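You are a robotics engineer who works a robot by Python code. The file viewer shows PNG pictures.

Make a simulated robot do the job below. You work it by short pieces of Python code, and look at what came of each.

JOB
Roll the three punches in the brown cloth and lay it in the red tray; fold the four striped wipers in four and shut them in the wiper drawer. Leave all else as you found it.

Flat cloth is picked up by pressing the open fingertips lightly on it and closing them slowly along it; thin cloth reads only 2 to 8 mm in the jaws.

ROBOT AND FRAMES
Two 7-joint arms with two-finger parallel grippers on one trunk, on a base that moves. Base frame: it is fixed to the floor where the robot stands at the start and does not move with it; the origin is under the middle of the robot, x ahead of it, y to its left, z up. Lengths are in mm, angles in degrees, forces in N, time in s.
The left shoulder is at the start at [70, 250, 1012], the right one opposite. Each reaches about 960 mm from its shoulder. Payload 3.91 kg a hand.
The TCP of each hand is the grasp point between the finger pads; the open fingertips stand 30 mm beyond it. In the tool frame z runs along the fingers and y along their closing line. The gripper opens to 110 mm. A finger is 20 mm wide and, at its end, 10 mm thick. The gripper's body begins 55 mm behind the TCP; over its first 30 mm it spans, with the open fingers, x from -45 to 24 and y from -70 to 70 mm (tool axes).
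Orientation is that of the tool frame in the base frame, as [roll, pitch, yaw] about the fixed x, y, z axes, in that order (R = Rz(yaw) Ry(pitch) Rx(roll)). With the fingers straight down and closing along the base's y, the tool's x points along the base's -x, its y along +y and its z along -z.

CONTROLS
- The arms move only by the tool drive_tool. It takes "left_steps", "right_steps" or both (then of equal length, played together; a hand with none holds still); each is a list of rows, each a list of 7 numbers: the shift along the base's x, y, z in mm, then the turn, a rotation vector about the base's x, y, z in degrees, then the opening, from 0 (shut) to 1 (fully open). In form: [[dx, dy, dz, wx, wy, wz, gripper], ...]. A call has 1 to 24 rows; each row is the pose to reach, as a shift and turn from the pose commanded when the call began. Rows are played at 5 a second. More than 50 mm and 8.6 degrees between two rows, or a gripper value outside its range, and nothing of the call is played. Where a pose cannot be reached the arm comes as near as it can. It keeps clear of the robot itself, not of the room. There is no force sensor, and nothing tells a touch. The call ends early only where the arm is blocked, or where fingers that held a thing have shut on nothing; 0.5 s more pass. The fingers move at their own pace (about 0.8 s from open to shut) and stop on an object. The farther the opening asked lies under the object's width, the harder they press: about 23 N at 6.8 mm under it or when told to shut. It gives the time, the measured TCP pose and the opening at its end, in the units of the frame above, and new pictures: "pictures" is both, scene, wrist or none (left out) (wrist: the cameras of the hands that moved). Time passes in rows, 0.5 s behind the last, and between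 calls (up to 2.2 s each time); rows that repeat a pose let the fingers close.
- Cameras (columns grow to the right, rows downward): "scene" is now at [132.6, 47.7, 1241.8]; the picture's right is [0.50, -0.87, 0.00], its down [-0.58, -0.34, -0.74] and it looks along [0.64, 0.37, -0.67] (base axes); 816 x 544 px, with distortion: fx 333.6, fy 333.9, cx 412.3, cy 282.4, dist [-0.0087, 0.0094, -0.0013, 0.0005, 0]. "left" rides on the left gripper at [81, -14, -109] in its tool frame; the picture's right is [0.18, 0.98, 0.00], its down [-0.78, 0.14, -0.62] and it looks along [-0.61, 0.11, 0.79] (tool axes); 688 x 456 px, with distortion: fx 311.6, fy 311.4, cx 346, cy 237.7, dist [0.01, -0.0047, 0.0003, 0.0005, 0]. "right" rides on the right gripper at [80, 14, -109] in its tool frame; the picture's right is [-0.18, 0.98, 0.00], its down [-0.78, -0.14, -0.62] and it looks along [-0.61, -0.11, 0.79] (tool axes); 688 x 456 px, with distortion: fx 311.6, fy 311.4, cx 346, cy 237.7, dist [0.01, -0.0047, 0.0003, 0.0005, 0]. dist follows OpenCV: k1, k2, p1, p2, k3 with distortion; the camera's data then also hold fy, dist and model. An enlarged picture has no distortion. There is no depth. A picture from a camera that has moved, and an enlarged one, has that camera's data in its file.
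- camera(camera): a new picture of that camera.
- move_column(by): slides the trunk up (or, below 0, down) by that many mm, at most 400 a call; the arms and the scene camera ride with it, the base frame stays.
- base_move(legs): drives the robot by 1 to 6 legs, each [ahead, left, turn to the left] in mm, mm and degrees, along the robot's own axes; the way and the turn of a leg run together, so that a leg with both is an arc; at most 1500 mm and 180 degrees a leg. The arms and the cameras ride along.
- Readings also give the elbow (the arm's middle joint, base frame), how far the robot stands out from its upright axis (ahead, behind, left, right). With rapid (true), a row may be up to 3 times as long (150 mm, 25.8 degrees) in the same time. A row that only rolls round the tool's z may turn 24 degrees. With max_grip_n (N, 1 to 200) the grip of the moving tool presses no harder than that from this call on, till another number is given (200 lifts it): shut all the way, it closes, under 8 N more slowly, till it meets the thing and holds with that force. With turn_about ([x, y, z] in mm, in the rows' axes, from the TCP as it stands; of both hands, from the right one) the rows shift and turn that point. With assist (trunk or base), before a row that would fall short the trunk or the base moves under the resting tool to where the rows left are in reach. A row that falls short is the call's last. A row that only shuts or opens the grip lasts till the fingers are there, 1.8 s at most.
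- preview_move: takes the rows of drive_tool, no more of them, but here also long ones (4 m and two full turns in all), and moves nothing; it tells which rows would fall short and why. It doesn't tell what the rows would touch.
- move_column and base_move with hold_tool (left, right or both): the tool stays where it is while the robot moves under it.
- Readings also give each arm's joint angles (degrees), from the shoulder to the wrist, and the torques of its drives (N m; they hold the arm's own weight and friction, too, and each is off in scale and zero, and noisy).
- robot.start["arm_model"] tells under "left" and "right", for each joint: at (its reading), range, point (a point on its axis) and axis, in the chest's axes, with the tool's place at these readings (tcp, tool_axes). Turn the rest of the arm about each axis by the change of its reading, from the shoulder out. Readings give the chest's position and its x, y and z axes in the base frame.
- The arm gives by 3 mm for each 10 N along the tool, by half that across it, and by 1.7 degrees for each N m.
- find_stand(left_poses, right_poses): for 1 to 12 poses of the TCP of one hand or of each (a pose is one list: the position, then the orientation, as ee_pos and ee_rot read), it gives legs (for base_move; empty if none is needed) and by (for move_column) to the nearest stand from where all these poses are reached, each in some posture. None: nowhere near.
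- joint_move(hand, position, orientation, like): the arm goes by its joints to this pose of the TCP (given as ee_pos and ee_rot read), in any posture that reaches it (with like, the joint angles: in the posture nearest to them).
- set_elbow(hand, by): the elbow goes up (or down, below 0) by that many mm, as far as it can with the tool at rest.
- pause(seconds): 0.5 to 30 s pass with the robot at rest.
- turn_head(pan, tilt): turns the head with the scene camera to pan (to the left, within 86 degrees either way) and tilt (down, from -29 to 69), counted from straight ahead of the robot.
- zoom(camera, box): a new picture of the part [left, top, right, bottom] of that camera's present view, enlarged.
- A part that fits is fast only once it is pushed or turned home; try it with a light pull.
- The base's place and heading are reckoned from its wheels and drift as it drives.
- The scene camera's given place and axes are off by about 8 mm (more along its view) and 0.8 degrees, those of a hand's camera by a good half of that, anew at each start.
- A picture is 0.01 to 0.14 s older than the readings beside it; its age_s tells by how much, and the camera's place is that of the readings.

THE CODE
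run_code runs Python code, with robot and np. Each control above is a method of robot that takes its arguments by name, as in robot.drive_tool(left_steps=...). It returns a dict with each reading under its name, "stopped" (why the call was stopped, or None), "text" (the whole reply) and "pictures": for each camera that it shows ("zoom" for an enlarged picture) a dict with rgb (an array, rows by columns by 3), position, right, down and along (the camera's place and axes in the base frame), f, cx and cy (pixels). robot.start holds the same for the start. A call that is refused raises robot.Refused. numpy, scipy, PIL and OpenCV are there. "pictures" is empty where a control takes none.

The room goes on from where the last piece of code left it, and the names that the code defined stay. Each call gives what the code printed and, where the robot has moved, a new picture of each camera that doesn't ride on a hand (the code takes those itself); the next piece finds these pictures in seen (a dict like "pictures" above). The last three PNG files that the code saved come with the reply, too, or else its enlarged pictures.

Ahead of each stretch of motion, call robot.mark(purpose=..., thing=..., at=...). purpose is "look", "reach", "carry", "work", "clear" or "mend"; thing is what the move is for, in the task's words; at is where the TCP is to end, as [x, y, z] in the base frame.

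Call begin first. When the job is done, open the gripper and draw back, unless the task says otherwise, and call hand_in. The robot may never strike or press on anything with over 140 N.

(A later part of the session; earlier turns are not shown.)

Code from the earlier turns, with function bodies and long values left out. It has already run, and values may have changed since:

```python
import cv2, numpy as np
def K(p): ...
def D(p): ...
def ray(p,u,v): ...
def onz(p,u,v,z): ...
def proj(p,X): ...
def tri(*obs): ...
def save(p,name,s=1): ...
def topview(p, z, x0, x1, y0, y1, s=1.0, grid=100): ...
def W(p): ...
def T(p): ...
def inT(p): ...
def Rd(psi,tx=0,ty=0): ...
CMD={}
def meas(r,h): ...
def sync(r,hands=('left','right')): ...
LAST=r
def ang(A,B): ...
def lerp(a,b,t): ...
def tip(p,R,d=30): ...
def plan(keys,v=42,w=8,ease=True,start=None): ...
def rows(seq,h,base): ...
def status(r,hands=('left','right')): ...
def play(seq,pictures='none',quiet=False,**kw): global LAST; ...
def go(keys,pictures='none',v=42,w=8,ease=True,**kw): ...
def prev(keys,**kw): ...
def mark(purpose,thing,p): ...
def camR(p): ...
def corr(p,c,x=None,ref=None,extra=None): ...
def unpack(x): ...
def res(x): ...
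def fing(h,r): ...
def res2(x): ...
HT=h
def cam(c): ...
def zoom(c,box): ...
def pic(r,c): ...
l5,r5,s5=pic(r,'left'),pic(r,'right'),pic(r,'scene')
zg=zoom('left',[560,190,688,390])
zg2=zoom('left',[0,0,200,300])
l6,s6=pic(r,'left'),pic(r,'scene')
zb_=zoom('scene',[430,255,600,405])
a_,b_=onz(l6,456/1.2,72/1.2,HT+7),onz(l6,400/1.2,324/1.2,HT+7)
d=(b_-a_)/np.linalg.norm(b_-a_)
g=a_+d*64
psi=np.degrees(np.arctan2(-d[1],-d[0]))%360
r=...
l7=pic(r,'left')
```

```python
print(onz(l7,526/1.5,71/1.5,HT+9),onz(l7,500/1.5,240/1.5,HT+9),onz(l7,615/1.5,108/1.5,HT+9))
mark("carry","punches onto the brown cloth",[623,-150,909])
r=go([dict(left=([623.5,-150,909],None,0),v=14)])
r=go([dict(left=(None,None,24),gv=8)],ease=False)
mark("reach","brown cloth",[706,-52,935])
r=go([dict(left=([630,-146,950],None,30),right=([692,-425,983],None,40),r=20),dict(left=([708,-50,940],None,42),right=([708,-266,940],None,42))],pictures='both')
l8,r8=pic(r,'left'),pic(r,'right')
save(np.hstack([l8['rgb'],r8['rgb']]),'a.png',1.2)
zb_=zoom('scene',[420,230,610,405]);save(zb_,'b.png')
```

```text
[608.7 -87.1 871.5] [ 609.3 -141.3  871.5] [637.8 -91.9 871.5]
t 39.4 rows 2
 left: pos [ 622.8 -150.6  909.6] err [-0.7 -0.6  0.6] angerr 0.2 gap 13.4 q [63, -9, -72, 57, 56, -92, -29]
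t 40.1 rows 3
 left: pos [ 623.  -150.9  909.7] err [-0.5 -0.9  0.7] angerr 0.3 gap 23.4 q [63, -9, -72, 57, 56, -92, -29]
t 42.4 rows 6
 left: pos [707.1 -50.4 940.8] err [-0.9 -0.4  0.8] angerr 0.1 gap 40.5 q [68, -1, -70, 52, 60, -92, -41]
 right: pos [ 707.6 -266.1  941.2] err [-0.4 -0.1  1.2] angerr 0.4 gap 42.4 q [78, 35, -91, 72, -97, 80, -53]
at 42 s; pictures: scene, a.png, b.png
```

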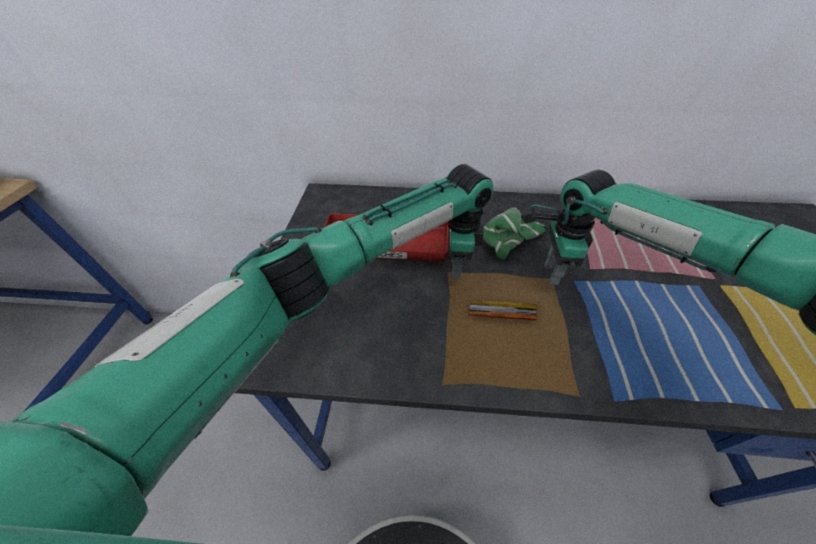

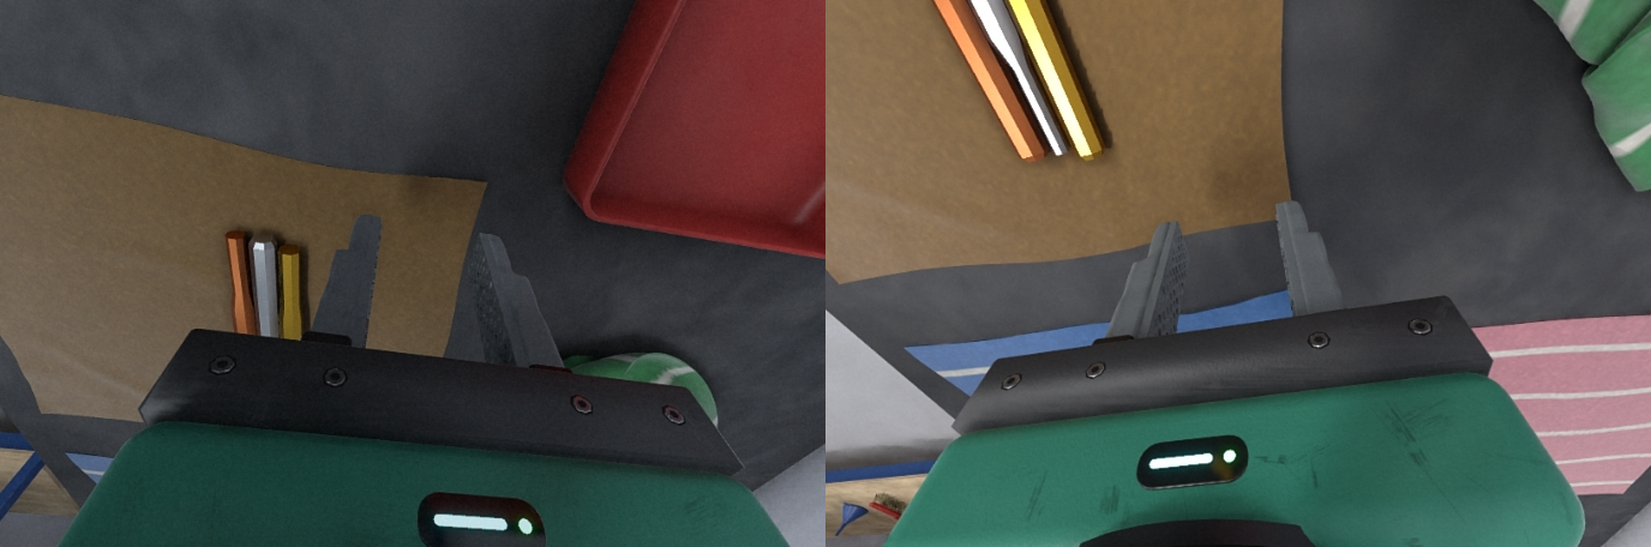

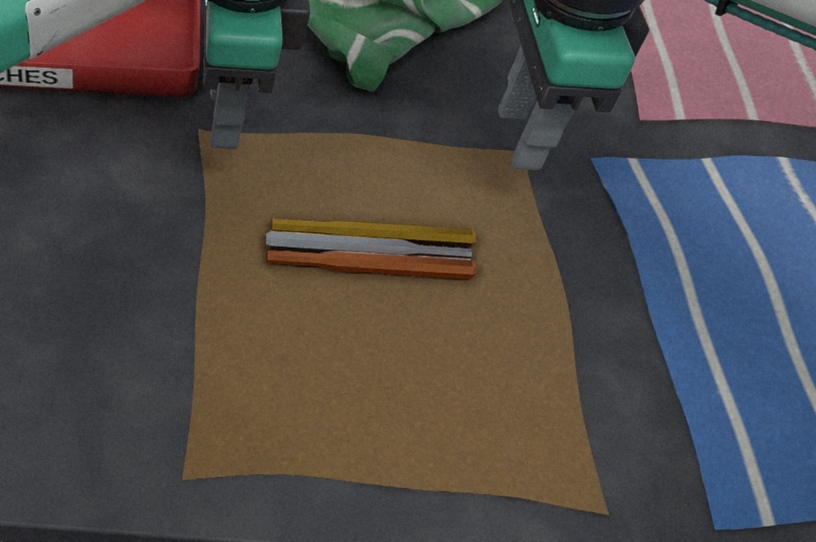

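```python
cl=onz(l8,487/1.2,183/1.2,HT+1.5);cr=onz(r8,(1294-826)/1.2,219/1.2,HT+1.5);print(cl,cr,onz(r8,(1283-826)/1.2,100/1.2,HT+1.5),onz(l8,470/1.2,245/1.2,HT+1.5))
def brief(r,hs=('left','right')):
    for h in hs: print(h,'err',meas(r,h)[0]-CMD[h][0],'z',round(meas(r,h)[0][2],1),'tq',r[h+'_joint torques'][:4],'gap',r[h+'_finger_gap'])
brief(LAST)
mark("reach","brown cloth",[cl[0]-28,-50,893])
r=go([dict(left=([cl[0]-28,cl[1]-21,902],None,42),right=([cr[0]-28,cr[1]+21,902],None,42),v=25),dict(left=([cl[0]-28,cl[1]-21,892],None,42),right=([cr[0]-28,cr[1]+21,892],None,42),v=8)],quiet=True);brief(r)
```

```text
[737.  -36.4 864. ] [ 738.1 -290.   864. ] [ 738.8 -226.9  864. ] [738.3 -73.4 864. ]
left err [-0.9 -0.4  0.8] z 940.8 tq [38.58, -1.87, 2.55, 6.34] gap 40.5
right err [-0.4 -0.1  1.2] z 941.2 tq [24.85, 3.03, 10.08, 1.96] gap 42.4
left err [-1.3 -0.4  3.5] z 895.5 tq [32.68, -2.85, 0.98, 4.91] gap 39.9
right err [-0.7  0.2  2.3] z 894.3 tq [22.7, 3.37, 8.48, 2.16] gap 42.4
at 44 s; pictures: scene
```

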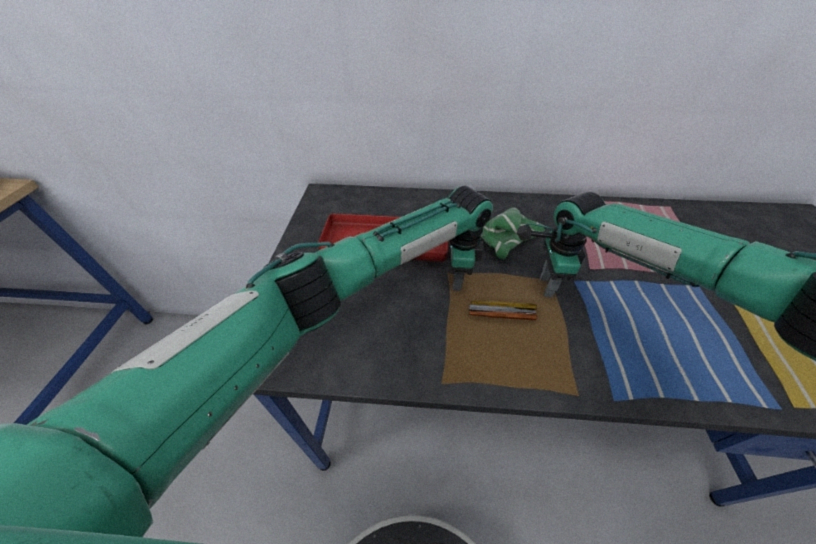

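```python
mark("work","brown cloth",[cl[0]-42,-57,893])
pl=CMD['left'][0];pr=CMD['right'][0]
r=go([dict(left=(pl+[-14,0,0.7],None,0),right=(pr+[-14,0,-0.3],None,0),gv=6)],ease=False,pictures='wrist');brief(r)
a=zoom('left',[230,100,490,300]);b=zoom('right',[210,90,470,290])
save(np.clip(np.hstack([a['rgb'],b['rgb']])*1.4,0,255),'a.png',1.2)
save(zoom('scene',[420,250,600,370]),'b.png')
```

```text
t 45.5 rows 7
 left: pos [694.2 -57.5 895.6] err [-0.8 -0.2  2.9] angerr 0.5 gap 2.0 q [65, -2, -70, 51, 58, -88, -40]
 right: pos [ 696.2 -268.5  894.4] err [0.1 0.5 2.7] angerr 0.2 gap 2.0 q [74, 35, -92, 71, -99, 76, -53]
left err [-0.8 -0.2  2.9] z 895.6 tq [32.51, -1.71, 1.19, 5.43] gap 2.0
right err [0.1 0.5 2.7] z 894.4 tq [21.91, 4.46, 8.61, 2.34] gap 2.0
at 46 s; pictures: scene, a.png, b.png
```

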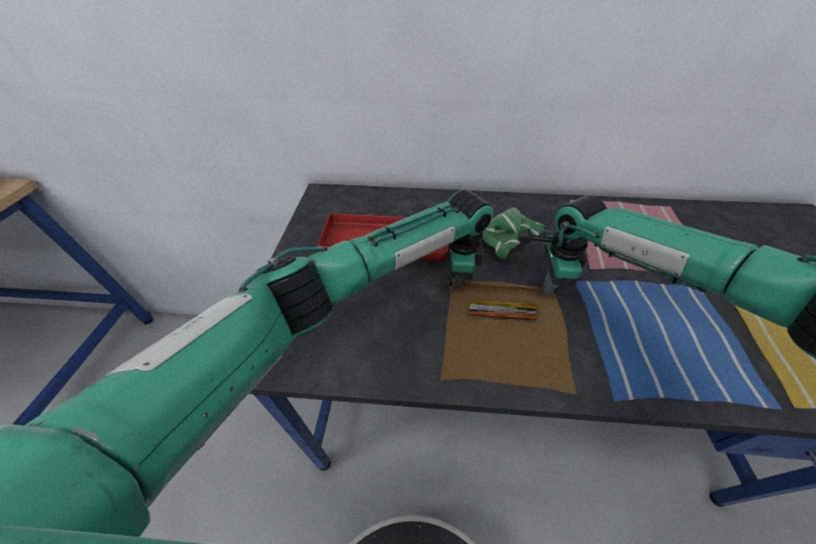

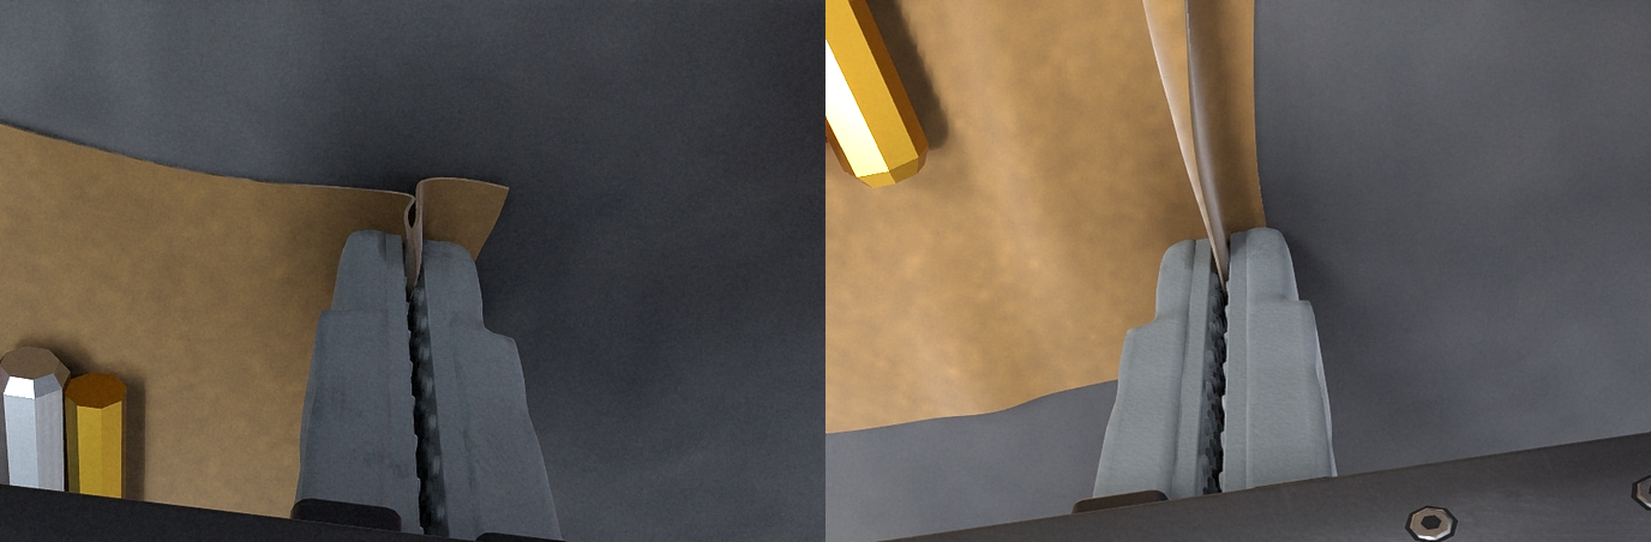

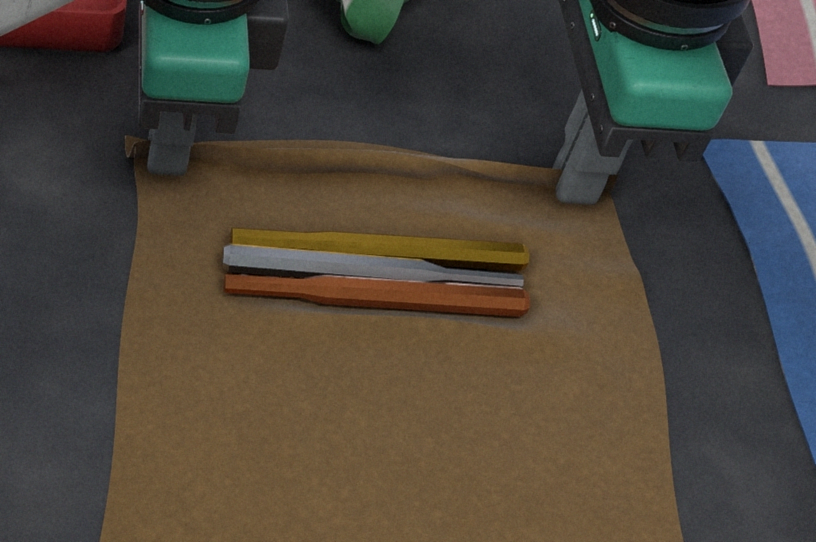

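```python
zc2=zoom('scene',[420,230,610,405])
A=topview(zb_,HT+8,410,770,-320,0,2,50);B=topview(zc2,HT+8,410,770,-320,0,2,50)
save(np.clip(np.hstack([A,B])*1.4,0,255),'a.png')
```

```text
at 46 s; pictures: a.png
```

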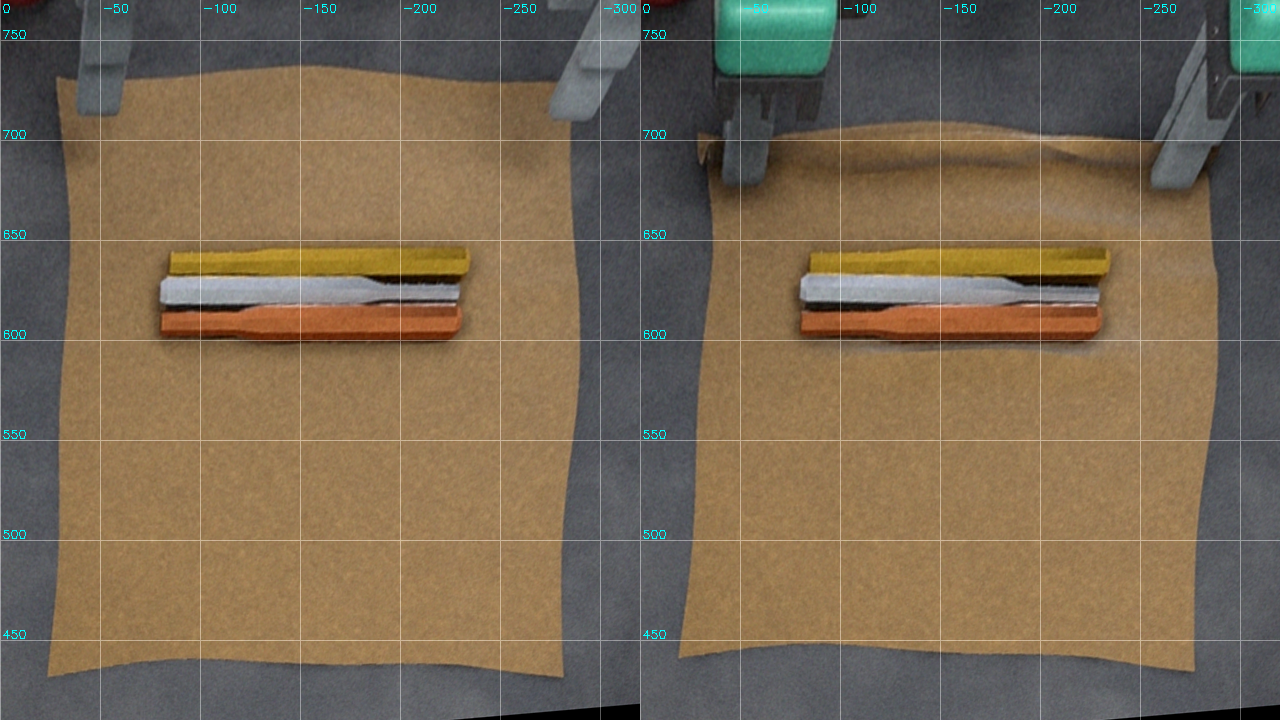

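```python
yl,yr=CMD['left'][0][1],CMD['right'][0][1]
def both(x,z,th,g=None,**kw):
    R=Rd(90,0,-th);return dict(left=(tip([x,yl,z],R),R,g),right=(tip([x,yr,z],R),R,g),**kw)
ks=[both(690,890,3,0,r=10),both(672,912,12,r=12),both(640,920,24,r=12),both(606,906,34,r=10),both(584,884,40)]
prev(ks,v=16,w=5)
mark("work","brown cloth",[565,yl,907])
r=go(ks,v=16,w=5,pictures='wrist')
def wr(box_l=[200,60,520,320],box_r=[180,50,500,310],g=1.4):
    a=zoom('left',box_l);b=zoom('right',box_r);save(np.clip(np.hstack([a['rgb'],b['rgb']])*g,0,255),'a.png',1.2);return a,b
wr();save(zoom('scene',[420,250,600,400]),'b.png')
```

```text
12 rows: every row is in reach
t 49.0 rows 12
 left: pos [563.3 -57.5 908. ] err [-1.5 -0.1  1. ] angerr 0.4 gap 2.0 q [57, 12, -88, 101, 18, -90, -3]
 right: pos [ 563.8 -269.7  907.7] err [-0.9 -0.7  0.7] angerr 0.3 gap 2.0 q [64, 58, -96, 119, -158, 61, -8]
at 49 s; pictures: scene, a.png, b.png
```

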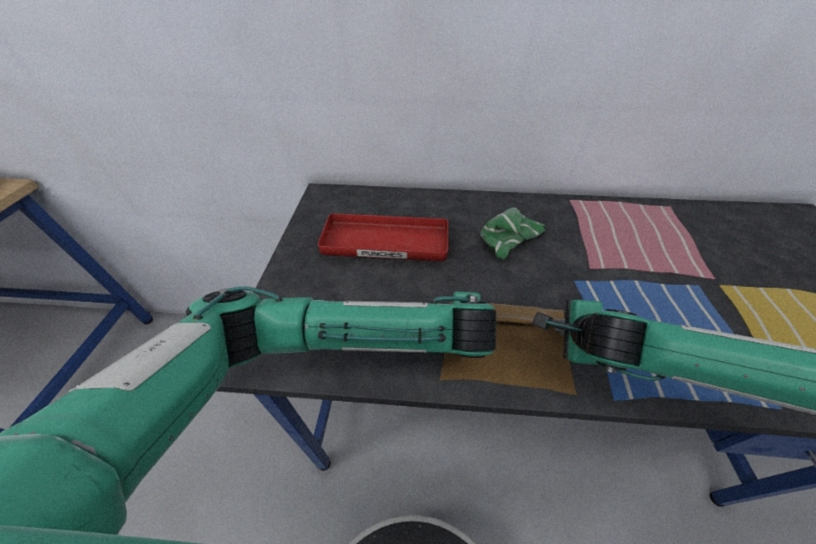

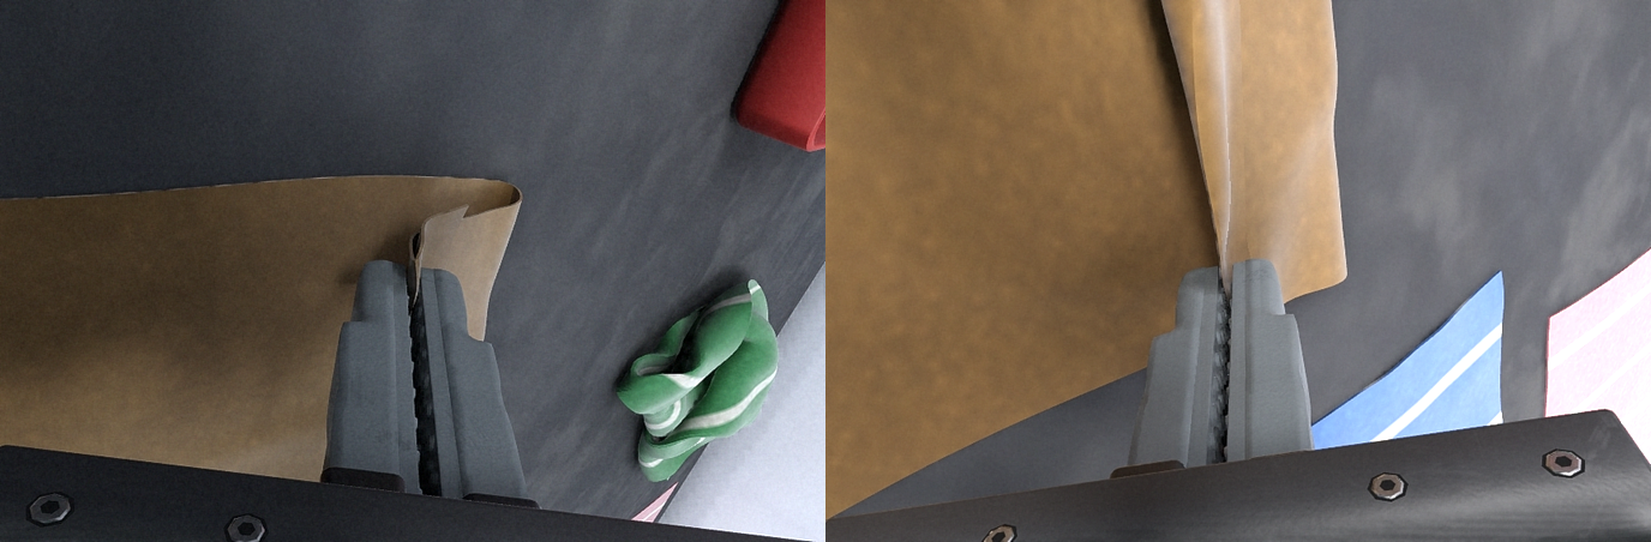

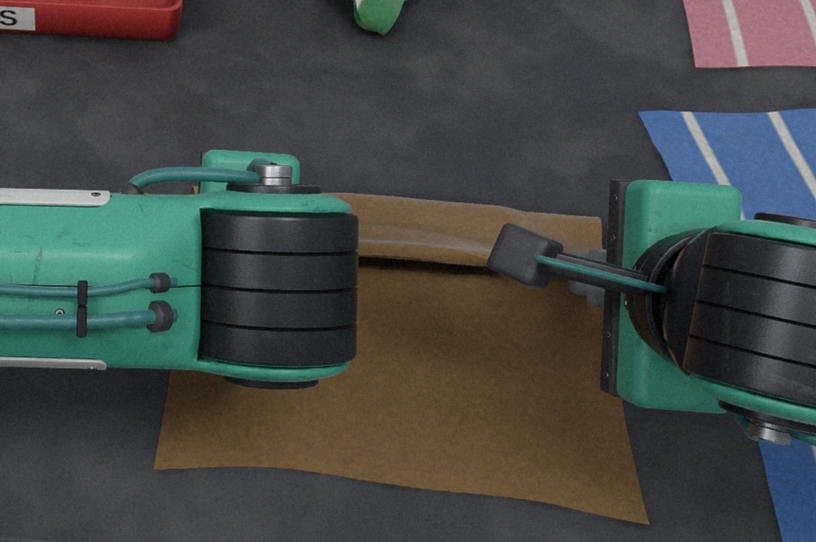

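```python
mark("clear","brown cloth",[520,yl,960])
R40=Rd(90,0,-40)
r=go([both(582,881,40,8,gv=5),both(581,884,40,20,gv=6)],ease=False,v=10,quiet=True)
Rv=Rd(90,0,-15)
r=go([both(556,908,40,24,r=15,v=20),dict(left=([560,30,965],Rv,50),right=([560,-300,965],Rv,50))],pictures='wrist')
a,b=wr([100,40,520,330],[150,0,560,310]);z9=zoom('scene',[420,250,600,400]);save(z9,'b.png')
save(np.clip(topview(z9,HT+8,410,700,-320,0,2.5,50)*1.4,0,255),'c.png')
```

```text
t 52.3 rows 6
 left: pos [559.3  29.1 966.4] err [-0.7 -0.9  1.4] angerr 0.3 gap 50.0 q [61, 22, -74, 105, 50, -97, -15]
 right: pos [ 558.9 -300.6  966.4] err [-1.1 -0.6  1.4] angerr 0.3 gap 49.8 q [78, 60, -93, 114, -115, 71, -32]
at 52 s; pictures: scene, a.png, b.png, c.png
```

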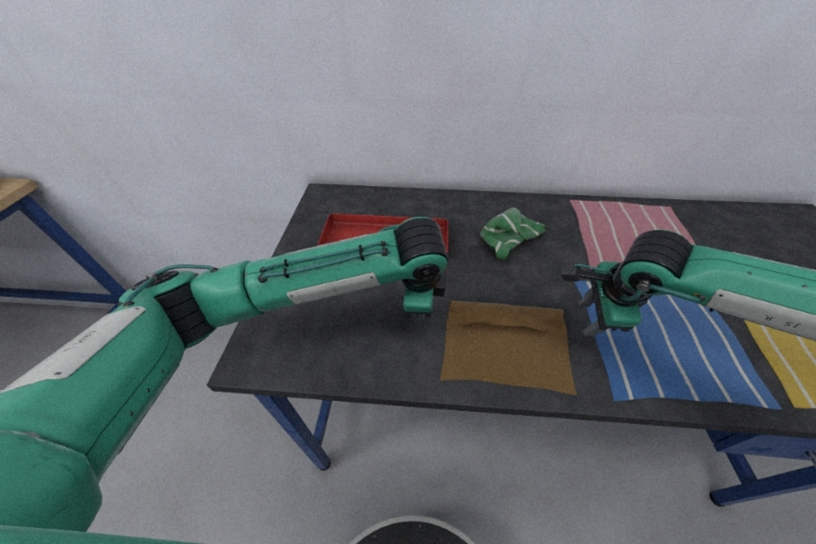

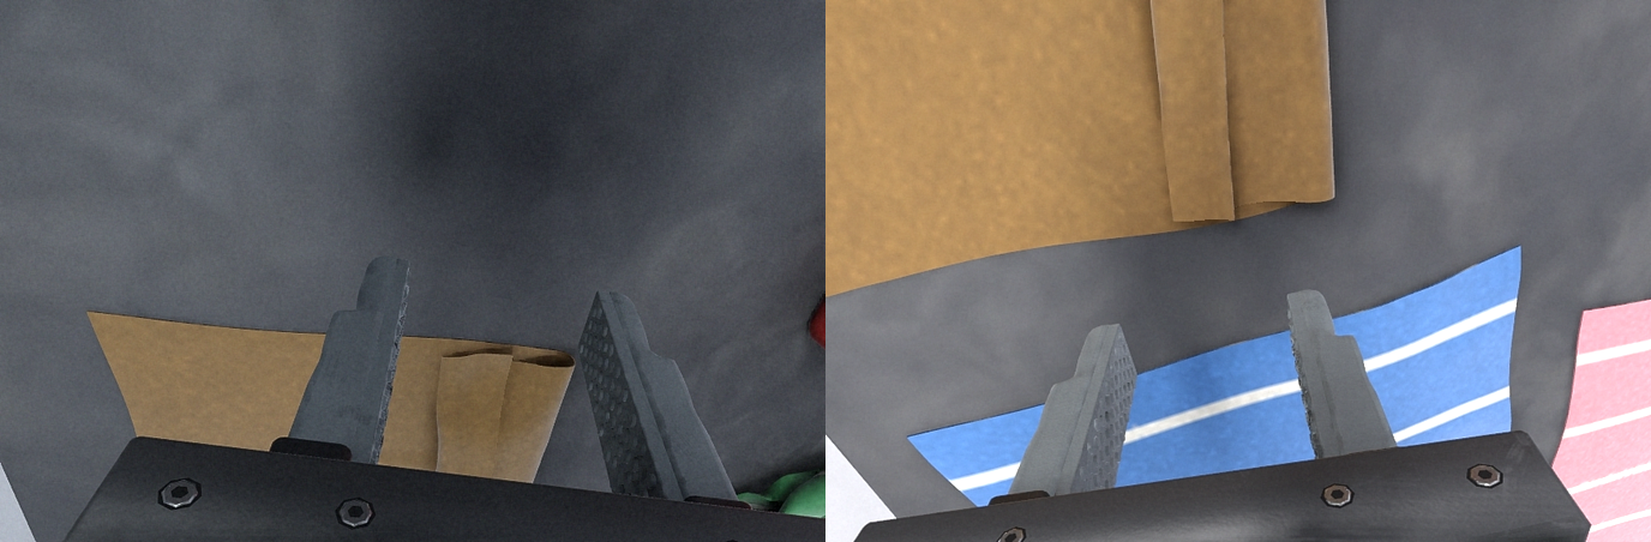

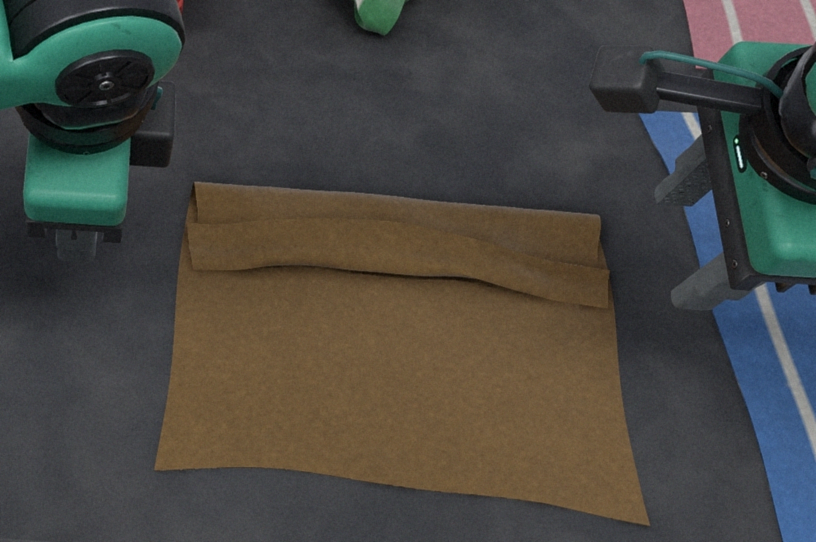

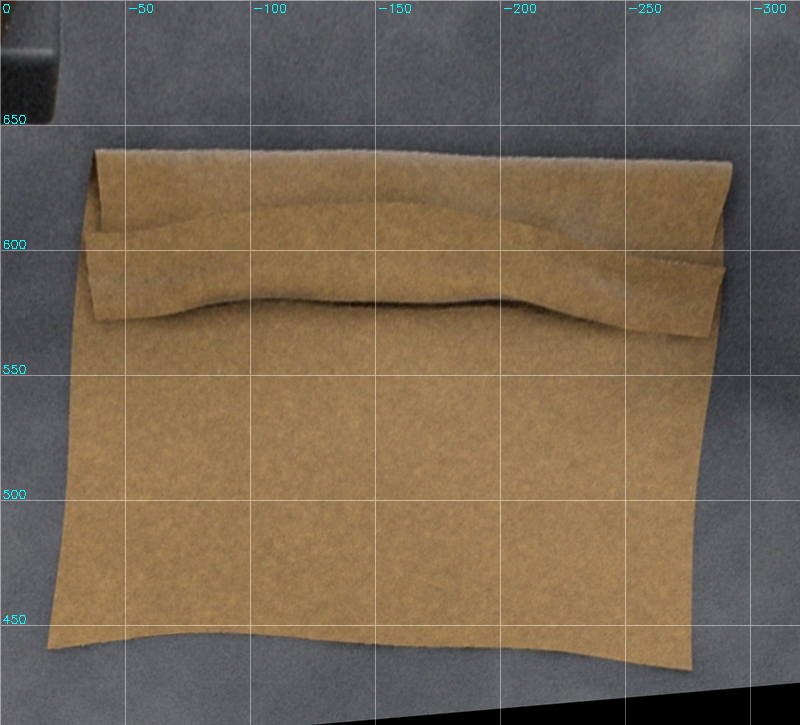

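```python
Rob=Rd(90,60,0);print(Rob[:,2])
ks=[dict(left=([600,-100,950],Rd(90,0,-4),76),right=([570,-385,950],Rd(90,45,0),50),r=30),dict(left=([614,-157,925],Rd(90),76),right=([570,-400,945],Rob,50),r=12),dict(left=([615,-157,896],None,76),v=18)]
prev(ks)
mark("reach","brown cloth with the punches",[615,-157,896])
r=go(ks,pictures='wrist')
def wr(box_l=[200,0,560,300],box_r=[200,0,500,200],g=1.4,name='a.png'):
    a=zoom('left',box_l);b=zoom('right',box_r)
    H=max(a['rgb'].shape[0],b['rgb'].shape[0]);pad=lambda im:np.vstack([im,np.zeros((H-im.shape[0],im.shape[1],3),im.dtype)])
    save(np.clip(np.hstack([pad(a['rgb'])*g,pad(b['rgb'])*1.0]),0,255),name,1.2);return a,b
wr();save(r['pictures']['right'],'b.png')
```

```text
[ 0.   0.9 -0.5]
11 rows: every row is in reach
t 55.2 rows 11
 left: pos [ 614.1 -157.9  896.5] err [-0.9 -0.9  0.5] angerr 0.1 gap 75.0 q [62, -9, -74, 57, 56, -90, -28]
 right: pos [ 569.6 -401.1  945.3] err [-0.4 -1.1  0.3] angerr 0.2 gap 49.8 q [57, 66, -78, 77, -35, 71, -103]
at 55 s; pictures: scene, a.png, b.png
```

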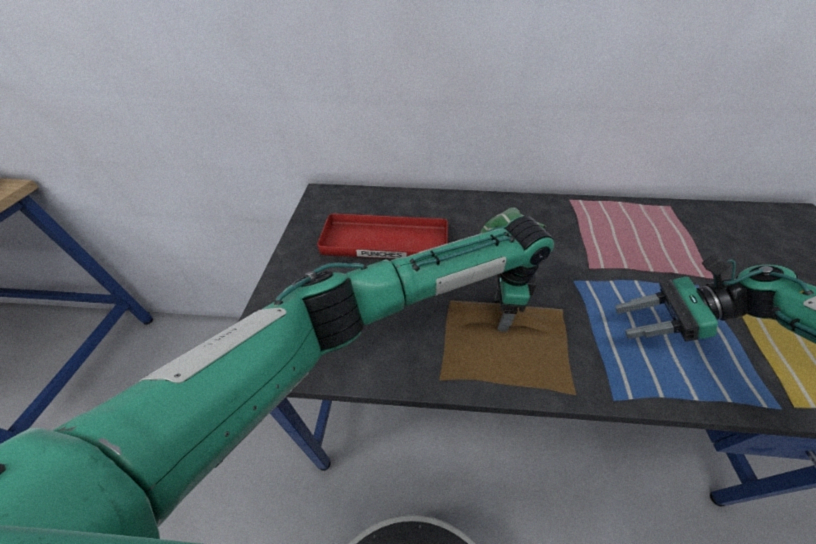

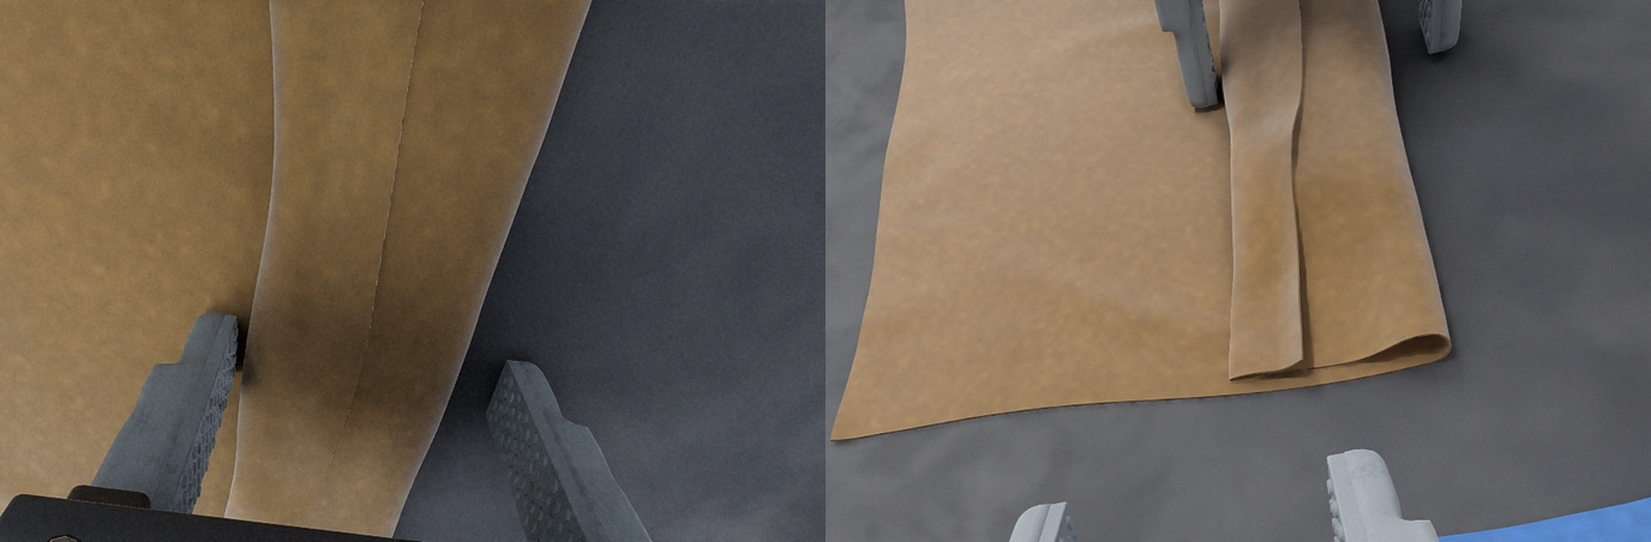

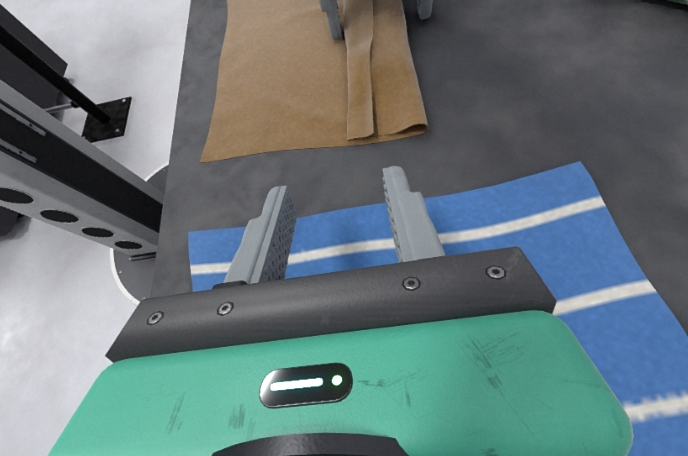

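```python
mark("work","brown cloth with the punches",[613,-157,896])
r=go([dict(left=([613,-157,896],None,16),gv=8)],ease=False);brief(r,['left'])
wr(box_r=[200,0,500,200]);save(zoom('scene',[420,270,600,400]),'b.png')
```

```text
t 58.0 rows 8
 left: pos [ 612.7 -157.5  897.6] err [-0.3 -0.5  1.6] angerr 0.1 gap 43.3 q [62, -9, -74, 57, 56, -91, -28]
left err [-0.3 -0.5  1.6] z 897.6 tq [34.63, -4.58, 2.29, 6.38] gap 43.3
at 58 s; pictures: scene, a.png, b.png
```

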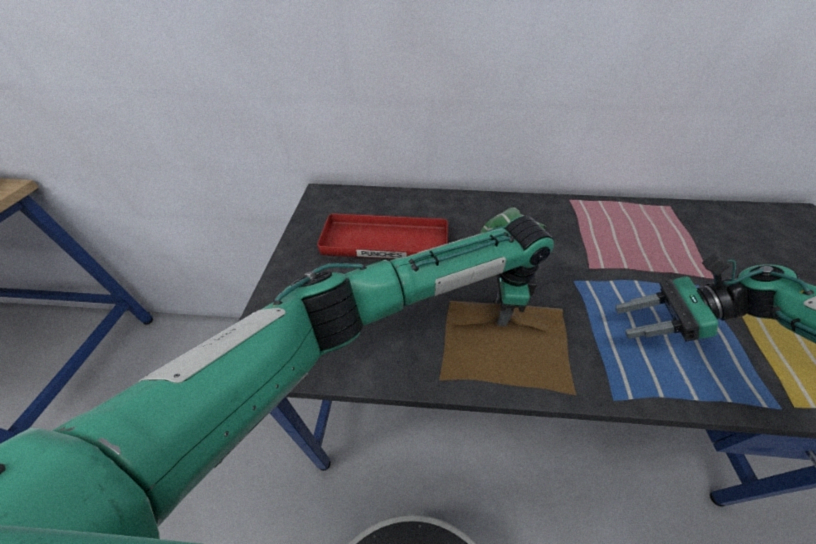

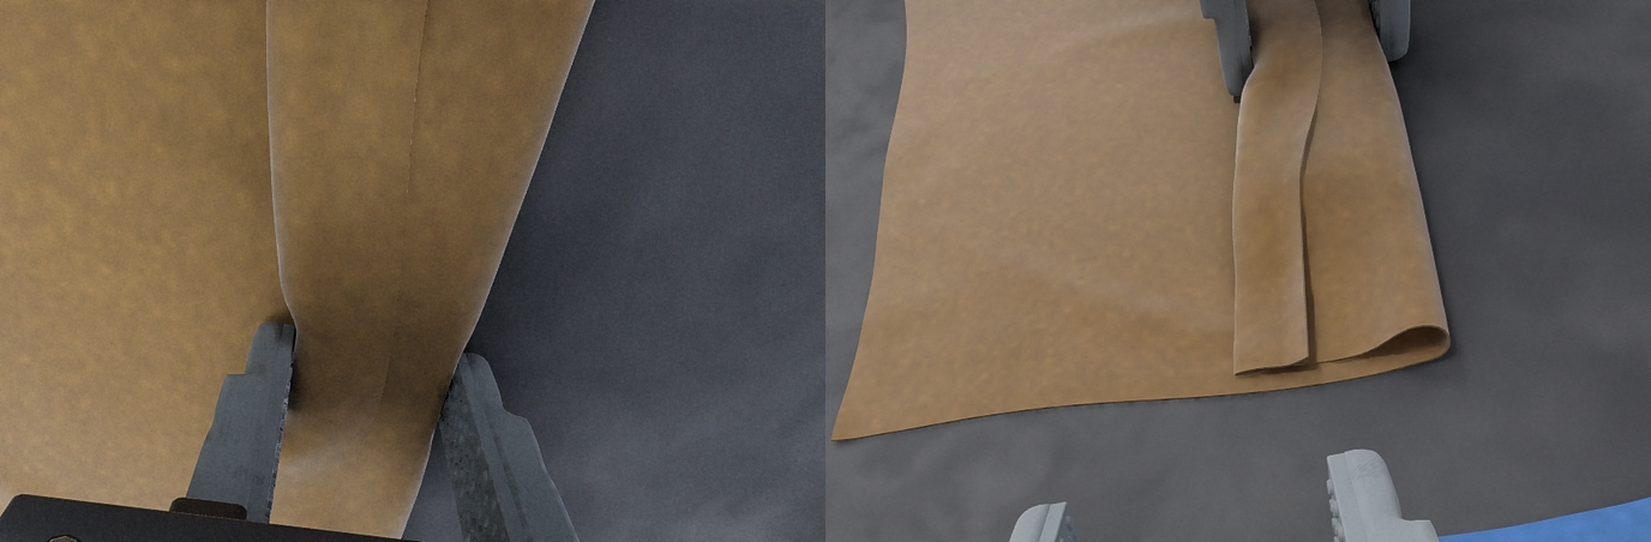

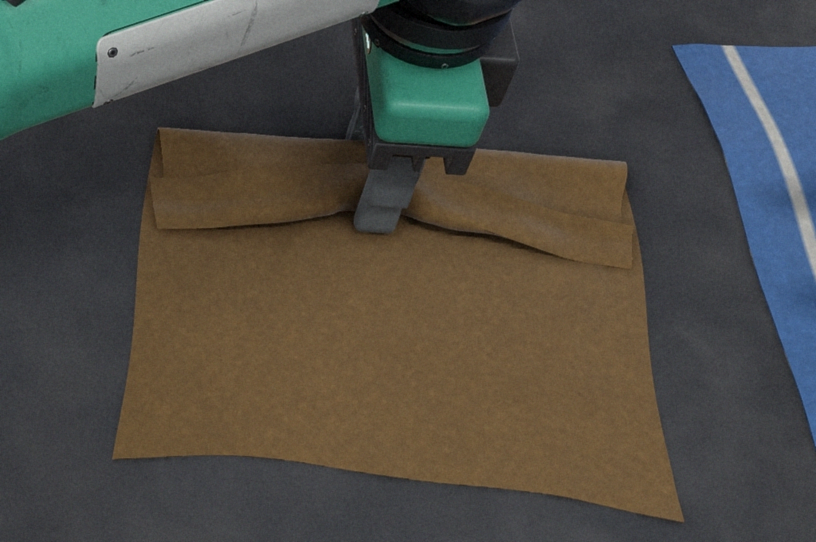

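```python
mark("reach","brown cloth",[458,-45,925])
r=go([dict(left=(None,None,58),gv=15)],ease=False,quiet=True)
r=go([dict(left=([610,-155,935],None,58),right=([560,-395,950],Rd(90,55,0),48),r=18),dict(left=([460,-46,930],Rd(90),24),right=([452,-258,930],Rd(90),24))],pictures='both')
l9,r9=pic(r,'left'),pic(r,'right')
a,b=wr([200,60,520,320],[180,50,500,310])
```

```text
t 61.4 rows 9
 left: pos [458.6 -46.2 931.3] err [-1.4 -0.2  1.3] angerr 0.2 gap 23.2 q [58, 13, -78, 104, 60, -100, -4]
 right: pos [ 451.4 -258.9  931. ] err [-0.6 -0.9  1. ] angerr 0.4 gap 23.0 q [75, 58, -98, 122, -108, 77, -23]
at 61 s; pictures: scene, a.png
```

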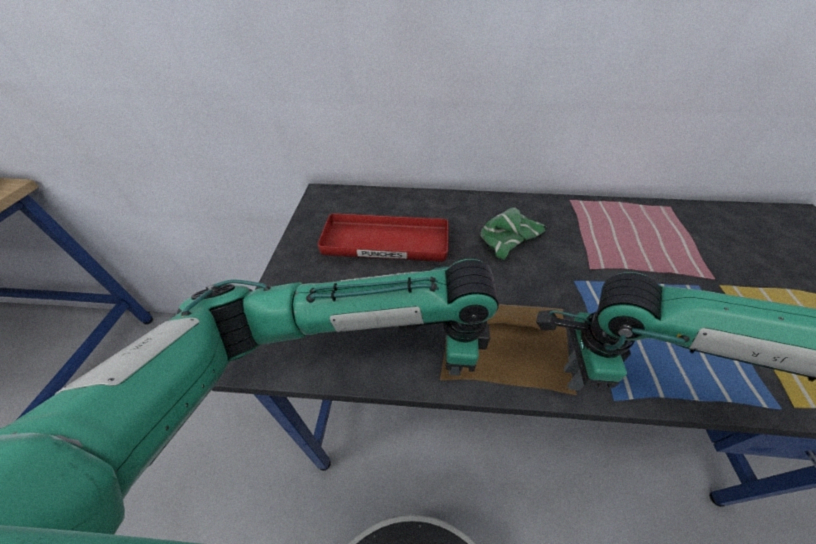

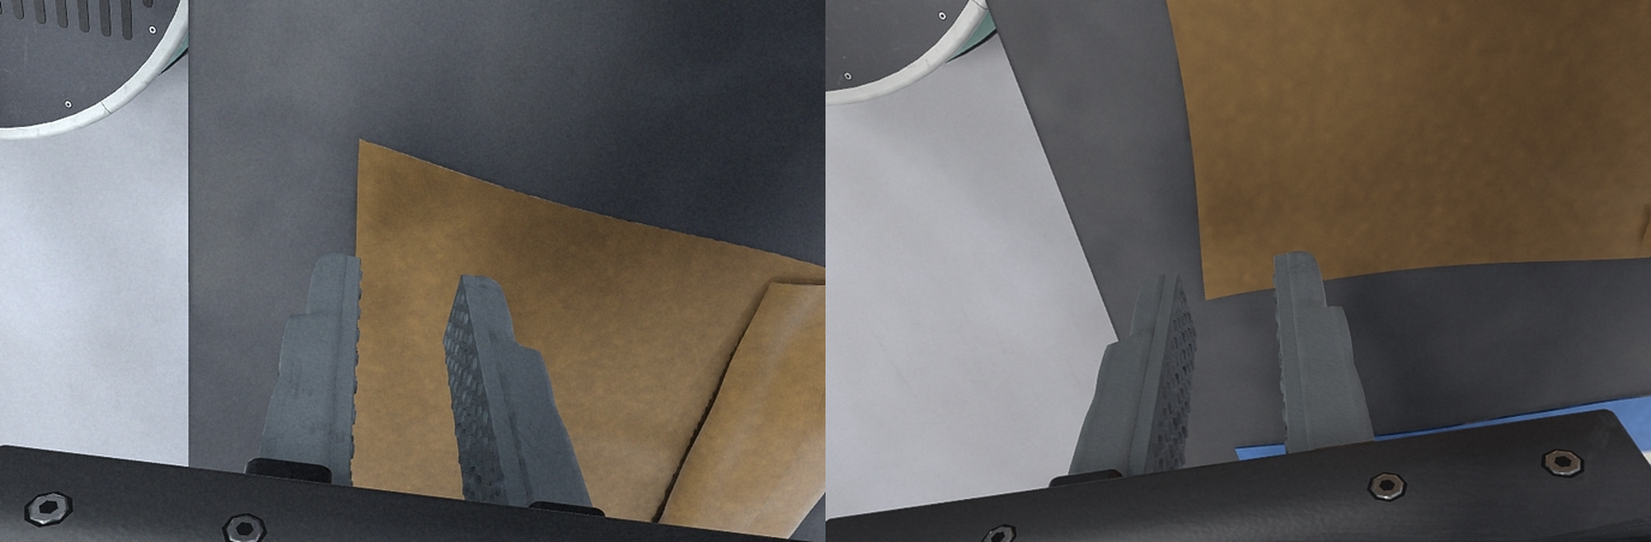

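```python
f=1/1.2;zc_=HT+1.5
print('left corner',onz(a,359*f,139*f,zc_),'edge',onz(a,357*f,210*f,zc_),onz(a,356*f,250*f,zc_))
print('right corner',onz(b,(1206-826)*f,299*f,zc_),'edge',onz(b,(1200-826)*f,235*f,zc_),onz(b,(1195-826)*f,170*f,zc_))
print('table edge',onz(a,188*f,300*f,HT),onz(b,(1070-826)*f,218*f,HT))
save(np.clip(np.hstack([topview(l9,HT+8,400,700,-320,0,2,50),topview(r9,HT+8,400,700,-320,0,2,50)])*1.3,0,255),'a.png')
```

```text
left corner [443.1 -21.9 864. ] edge [445.7 -41.5 864. ] [447.4 -53.9 864. ]
right corner [ 437.7 -277.9  864. ] edge [ 440.9 -256.3  864. ] [ 444.  -237.1  864. ]
table edge [398.7 -81.2 862.5] [ 404.  -244.7  862.5]
at 61 s; pictures: a.png
```

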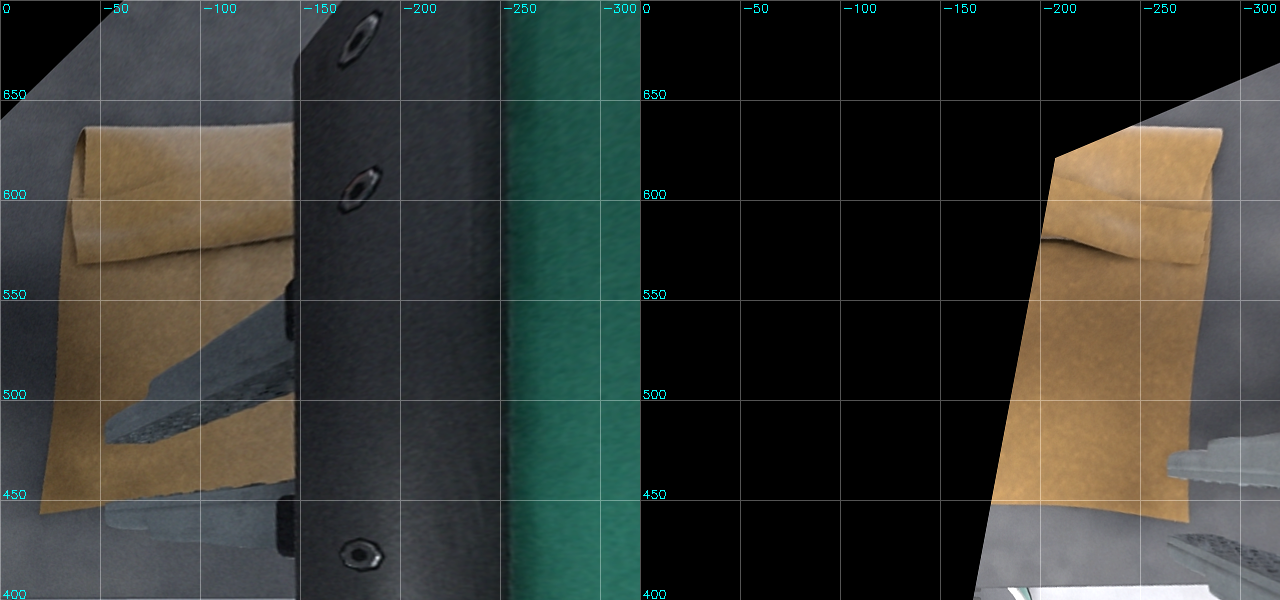

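```python
def press(hands,want=2.8,lo=2.0,hi=4.2,tries=4):
    """adjust height till the arm's give (measured-commanded z) is light contact"""
    for i in range(tries):
        k={}
        for h in hands:
            e=meas(LAST,h)[0][2]-CMD[h][0][2]
            if e<lo: k[h]=(CMD[h][0]+[0,0,-(2.5 if e<1.5 else 1.3)],None,None)
            elif e>hi: k[h]=(CMD[h][0]+[0,0,e-want],None,None)
        if not k: break
        go([k],ease=False,quiet=True)
    brief(LAST,hands)
mark("reach","brown cloth",[464,-45,892])
r=go([dict(left=([464.3,-45,902],None,24),right=([458.6,-255,902],None,24),v=20),dict(left=([464.3,-45,892],None,24),right=([458.6,-255,891.5],None,24),v=8)],quiet=True);brief(r)
press(['left','right'])
mark("work","brown cloth",[473,-45,892])
r=go([{**{h:(CMD[h][0]+[9,0,0],None,0) for h in('left','right')},'gv':5}],ease=False,quiet=True);brief(r)
a,b=wr([230,100,490,300],[210,90,470,290])
```

```text
left err [-1.5 -0.6  3.7] z 895.7 tq [24.57, -1.99, 2.34, 5.59] gap 23.2
right err [-1.2 -1.   2.1] z 893.6 tq [13.72, 4.94, 8.35, 3.49] gap 23.0
left err [-1.5 -0.6  3.7] z 895.7 tq [24.57, -1.99, 2.34, 5.59] gap 23.2
right err [-1.2 -1.   2.1] z 893.6 tq [13.72, 4.94, 8.35, 3.49] gap 23.0
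left err [-1.6 -1.1  3.7] z 895.7 tq [26.02, -0.72, 2.21, 4.67] gap 3.4
right err [-1.3 -0.5  1.9] z 893.4 tq [14.5, 4.99, 8.3, 3.2] gap 2.1
at 64 s; pictures: scene, a.png
```

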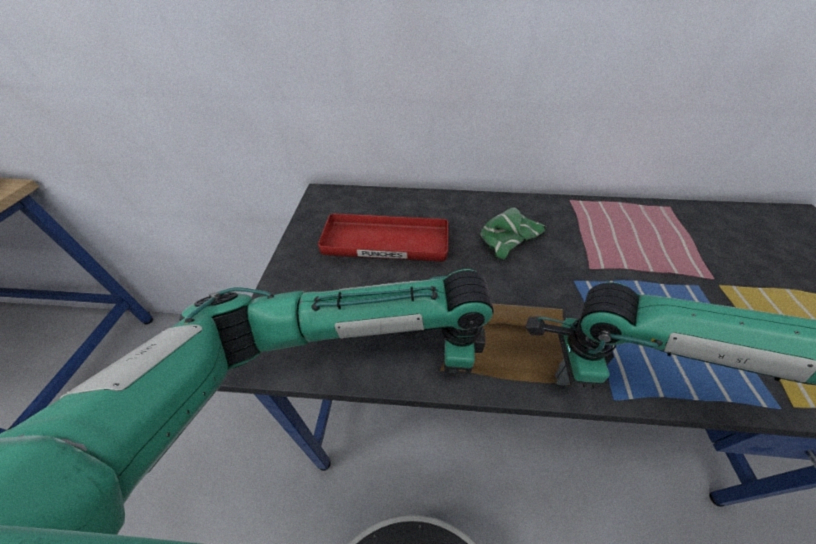

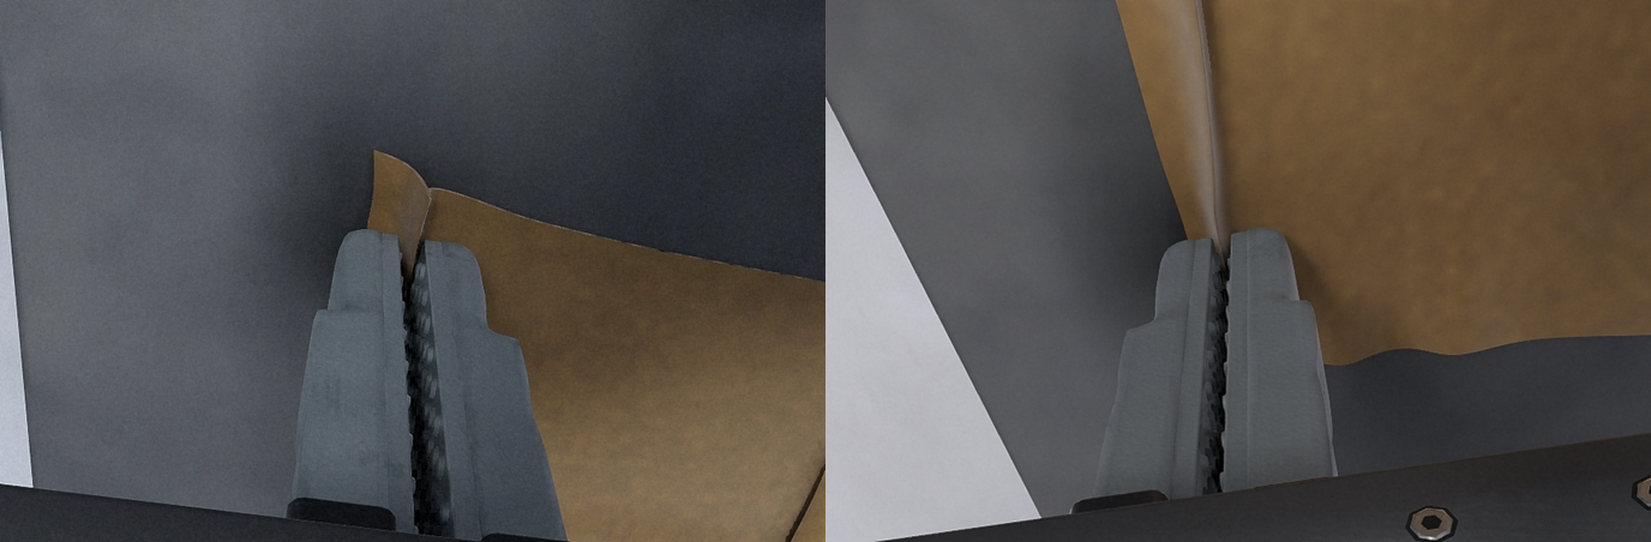

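```python
yl,yr=CMD['left'][0][1],CMD['right'][0][1]
def both(x,z,th,g=None,dxr=0,**kw):
    R=Rd(90,0,th);return dict(left=(tip([x,yl-2,z],R),R,g),right=(tip([x+dxr,yr-3,z-2],R),R,g),**kw)
ks=[both(480,895,0,0,-5,r=15),both(520,945,0,None,-4,r=30),both(592,972,3,None,0,r=35),both(660,945,6,None,3,r=25),both(688,902,8,None,5,r=12),both(693,874,8,None,5,v=14)]
prev(ks,v=28)
mark("work","brown cloth",[697,yl,904])
r=go(ks,v=28,pictures='wrist')
a,b=wr([100,40,520,330],[150,0,560,310]);z9=zoom('scene',[420,250,600,400]);save(z9,'b.png')
```

```text
14 rows: every row is in reach
t 67.1 rows 14
 left: pos [696.9 -48.2 904.8] err [-0.3 -1.2  1.1] angerr 0.3 gap 1.8 q [68, -4, -72, 43, 67, -92, -45]
 right: pos [ 702.4 -258.7  901.5] err [ 0.2 -0.7 -0.2] angerr 0.3 gap 2.1 q [76, 30, -93, 63, -92, 82, -58]
at 67 s; pictures: scene, a.png, b.png
```

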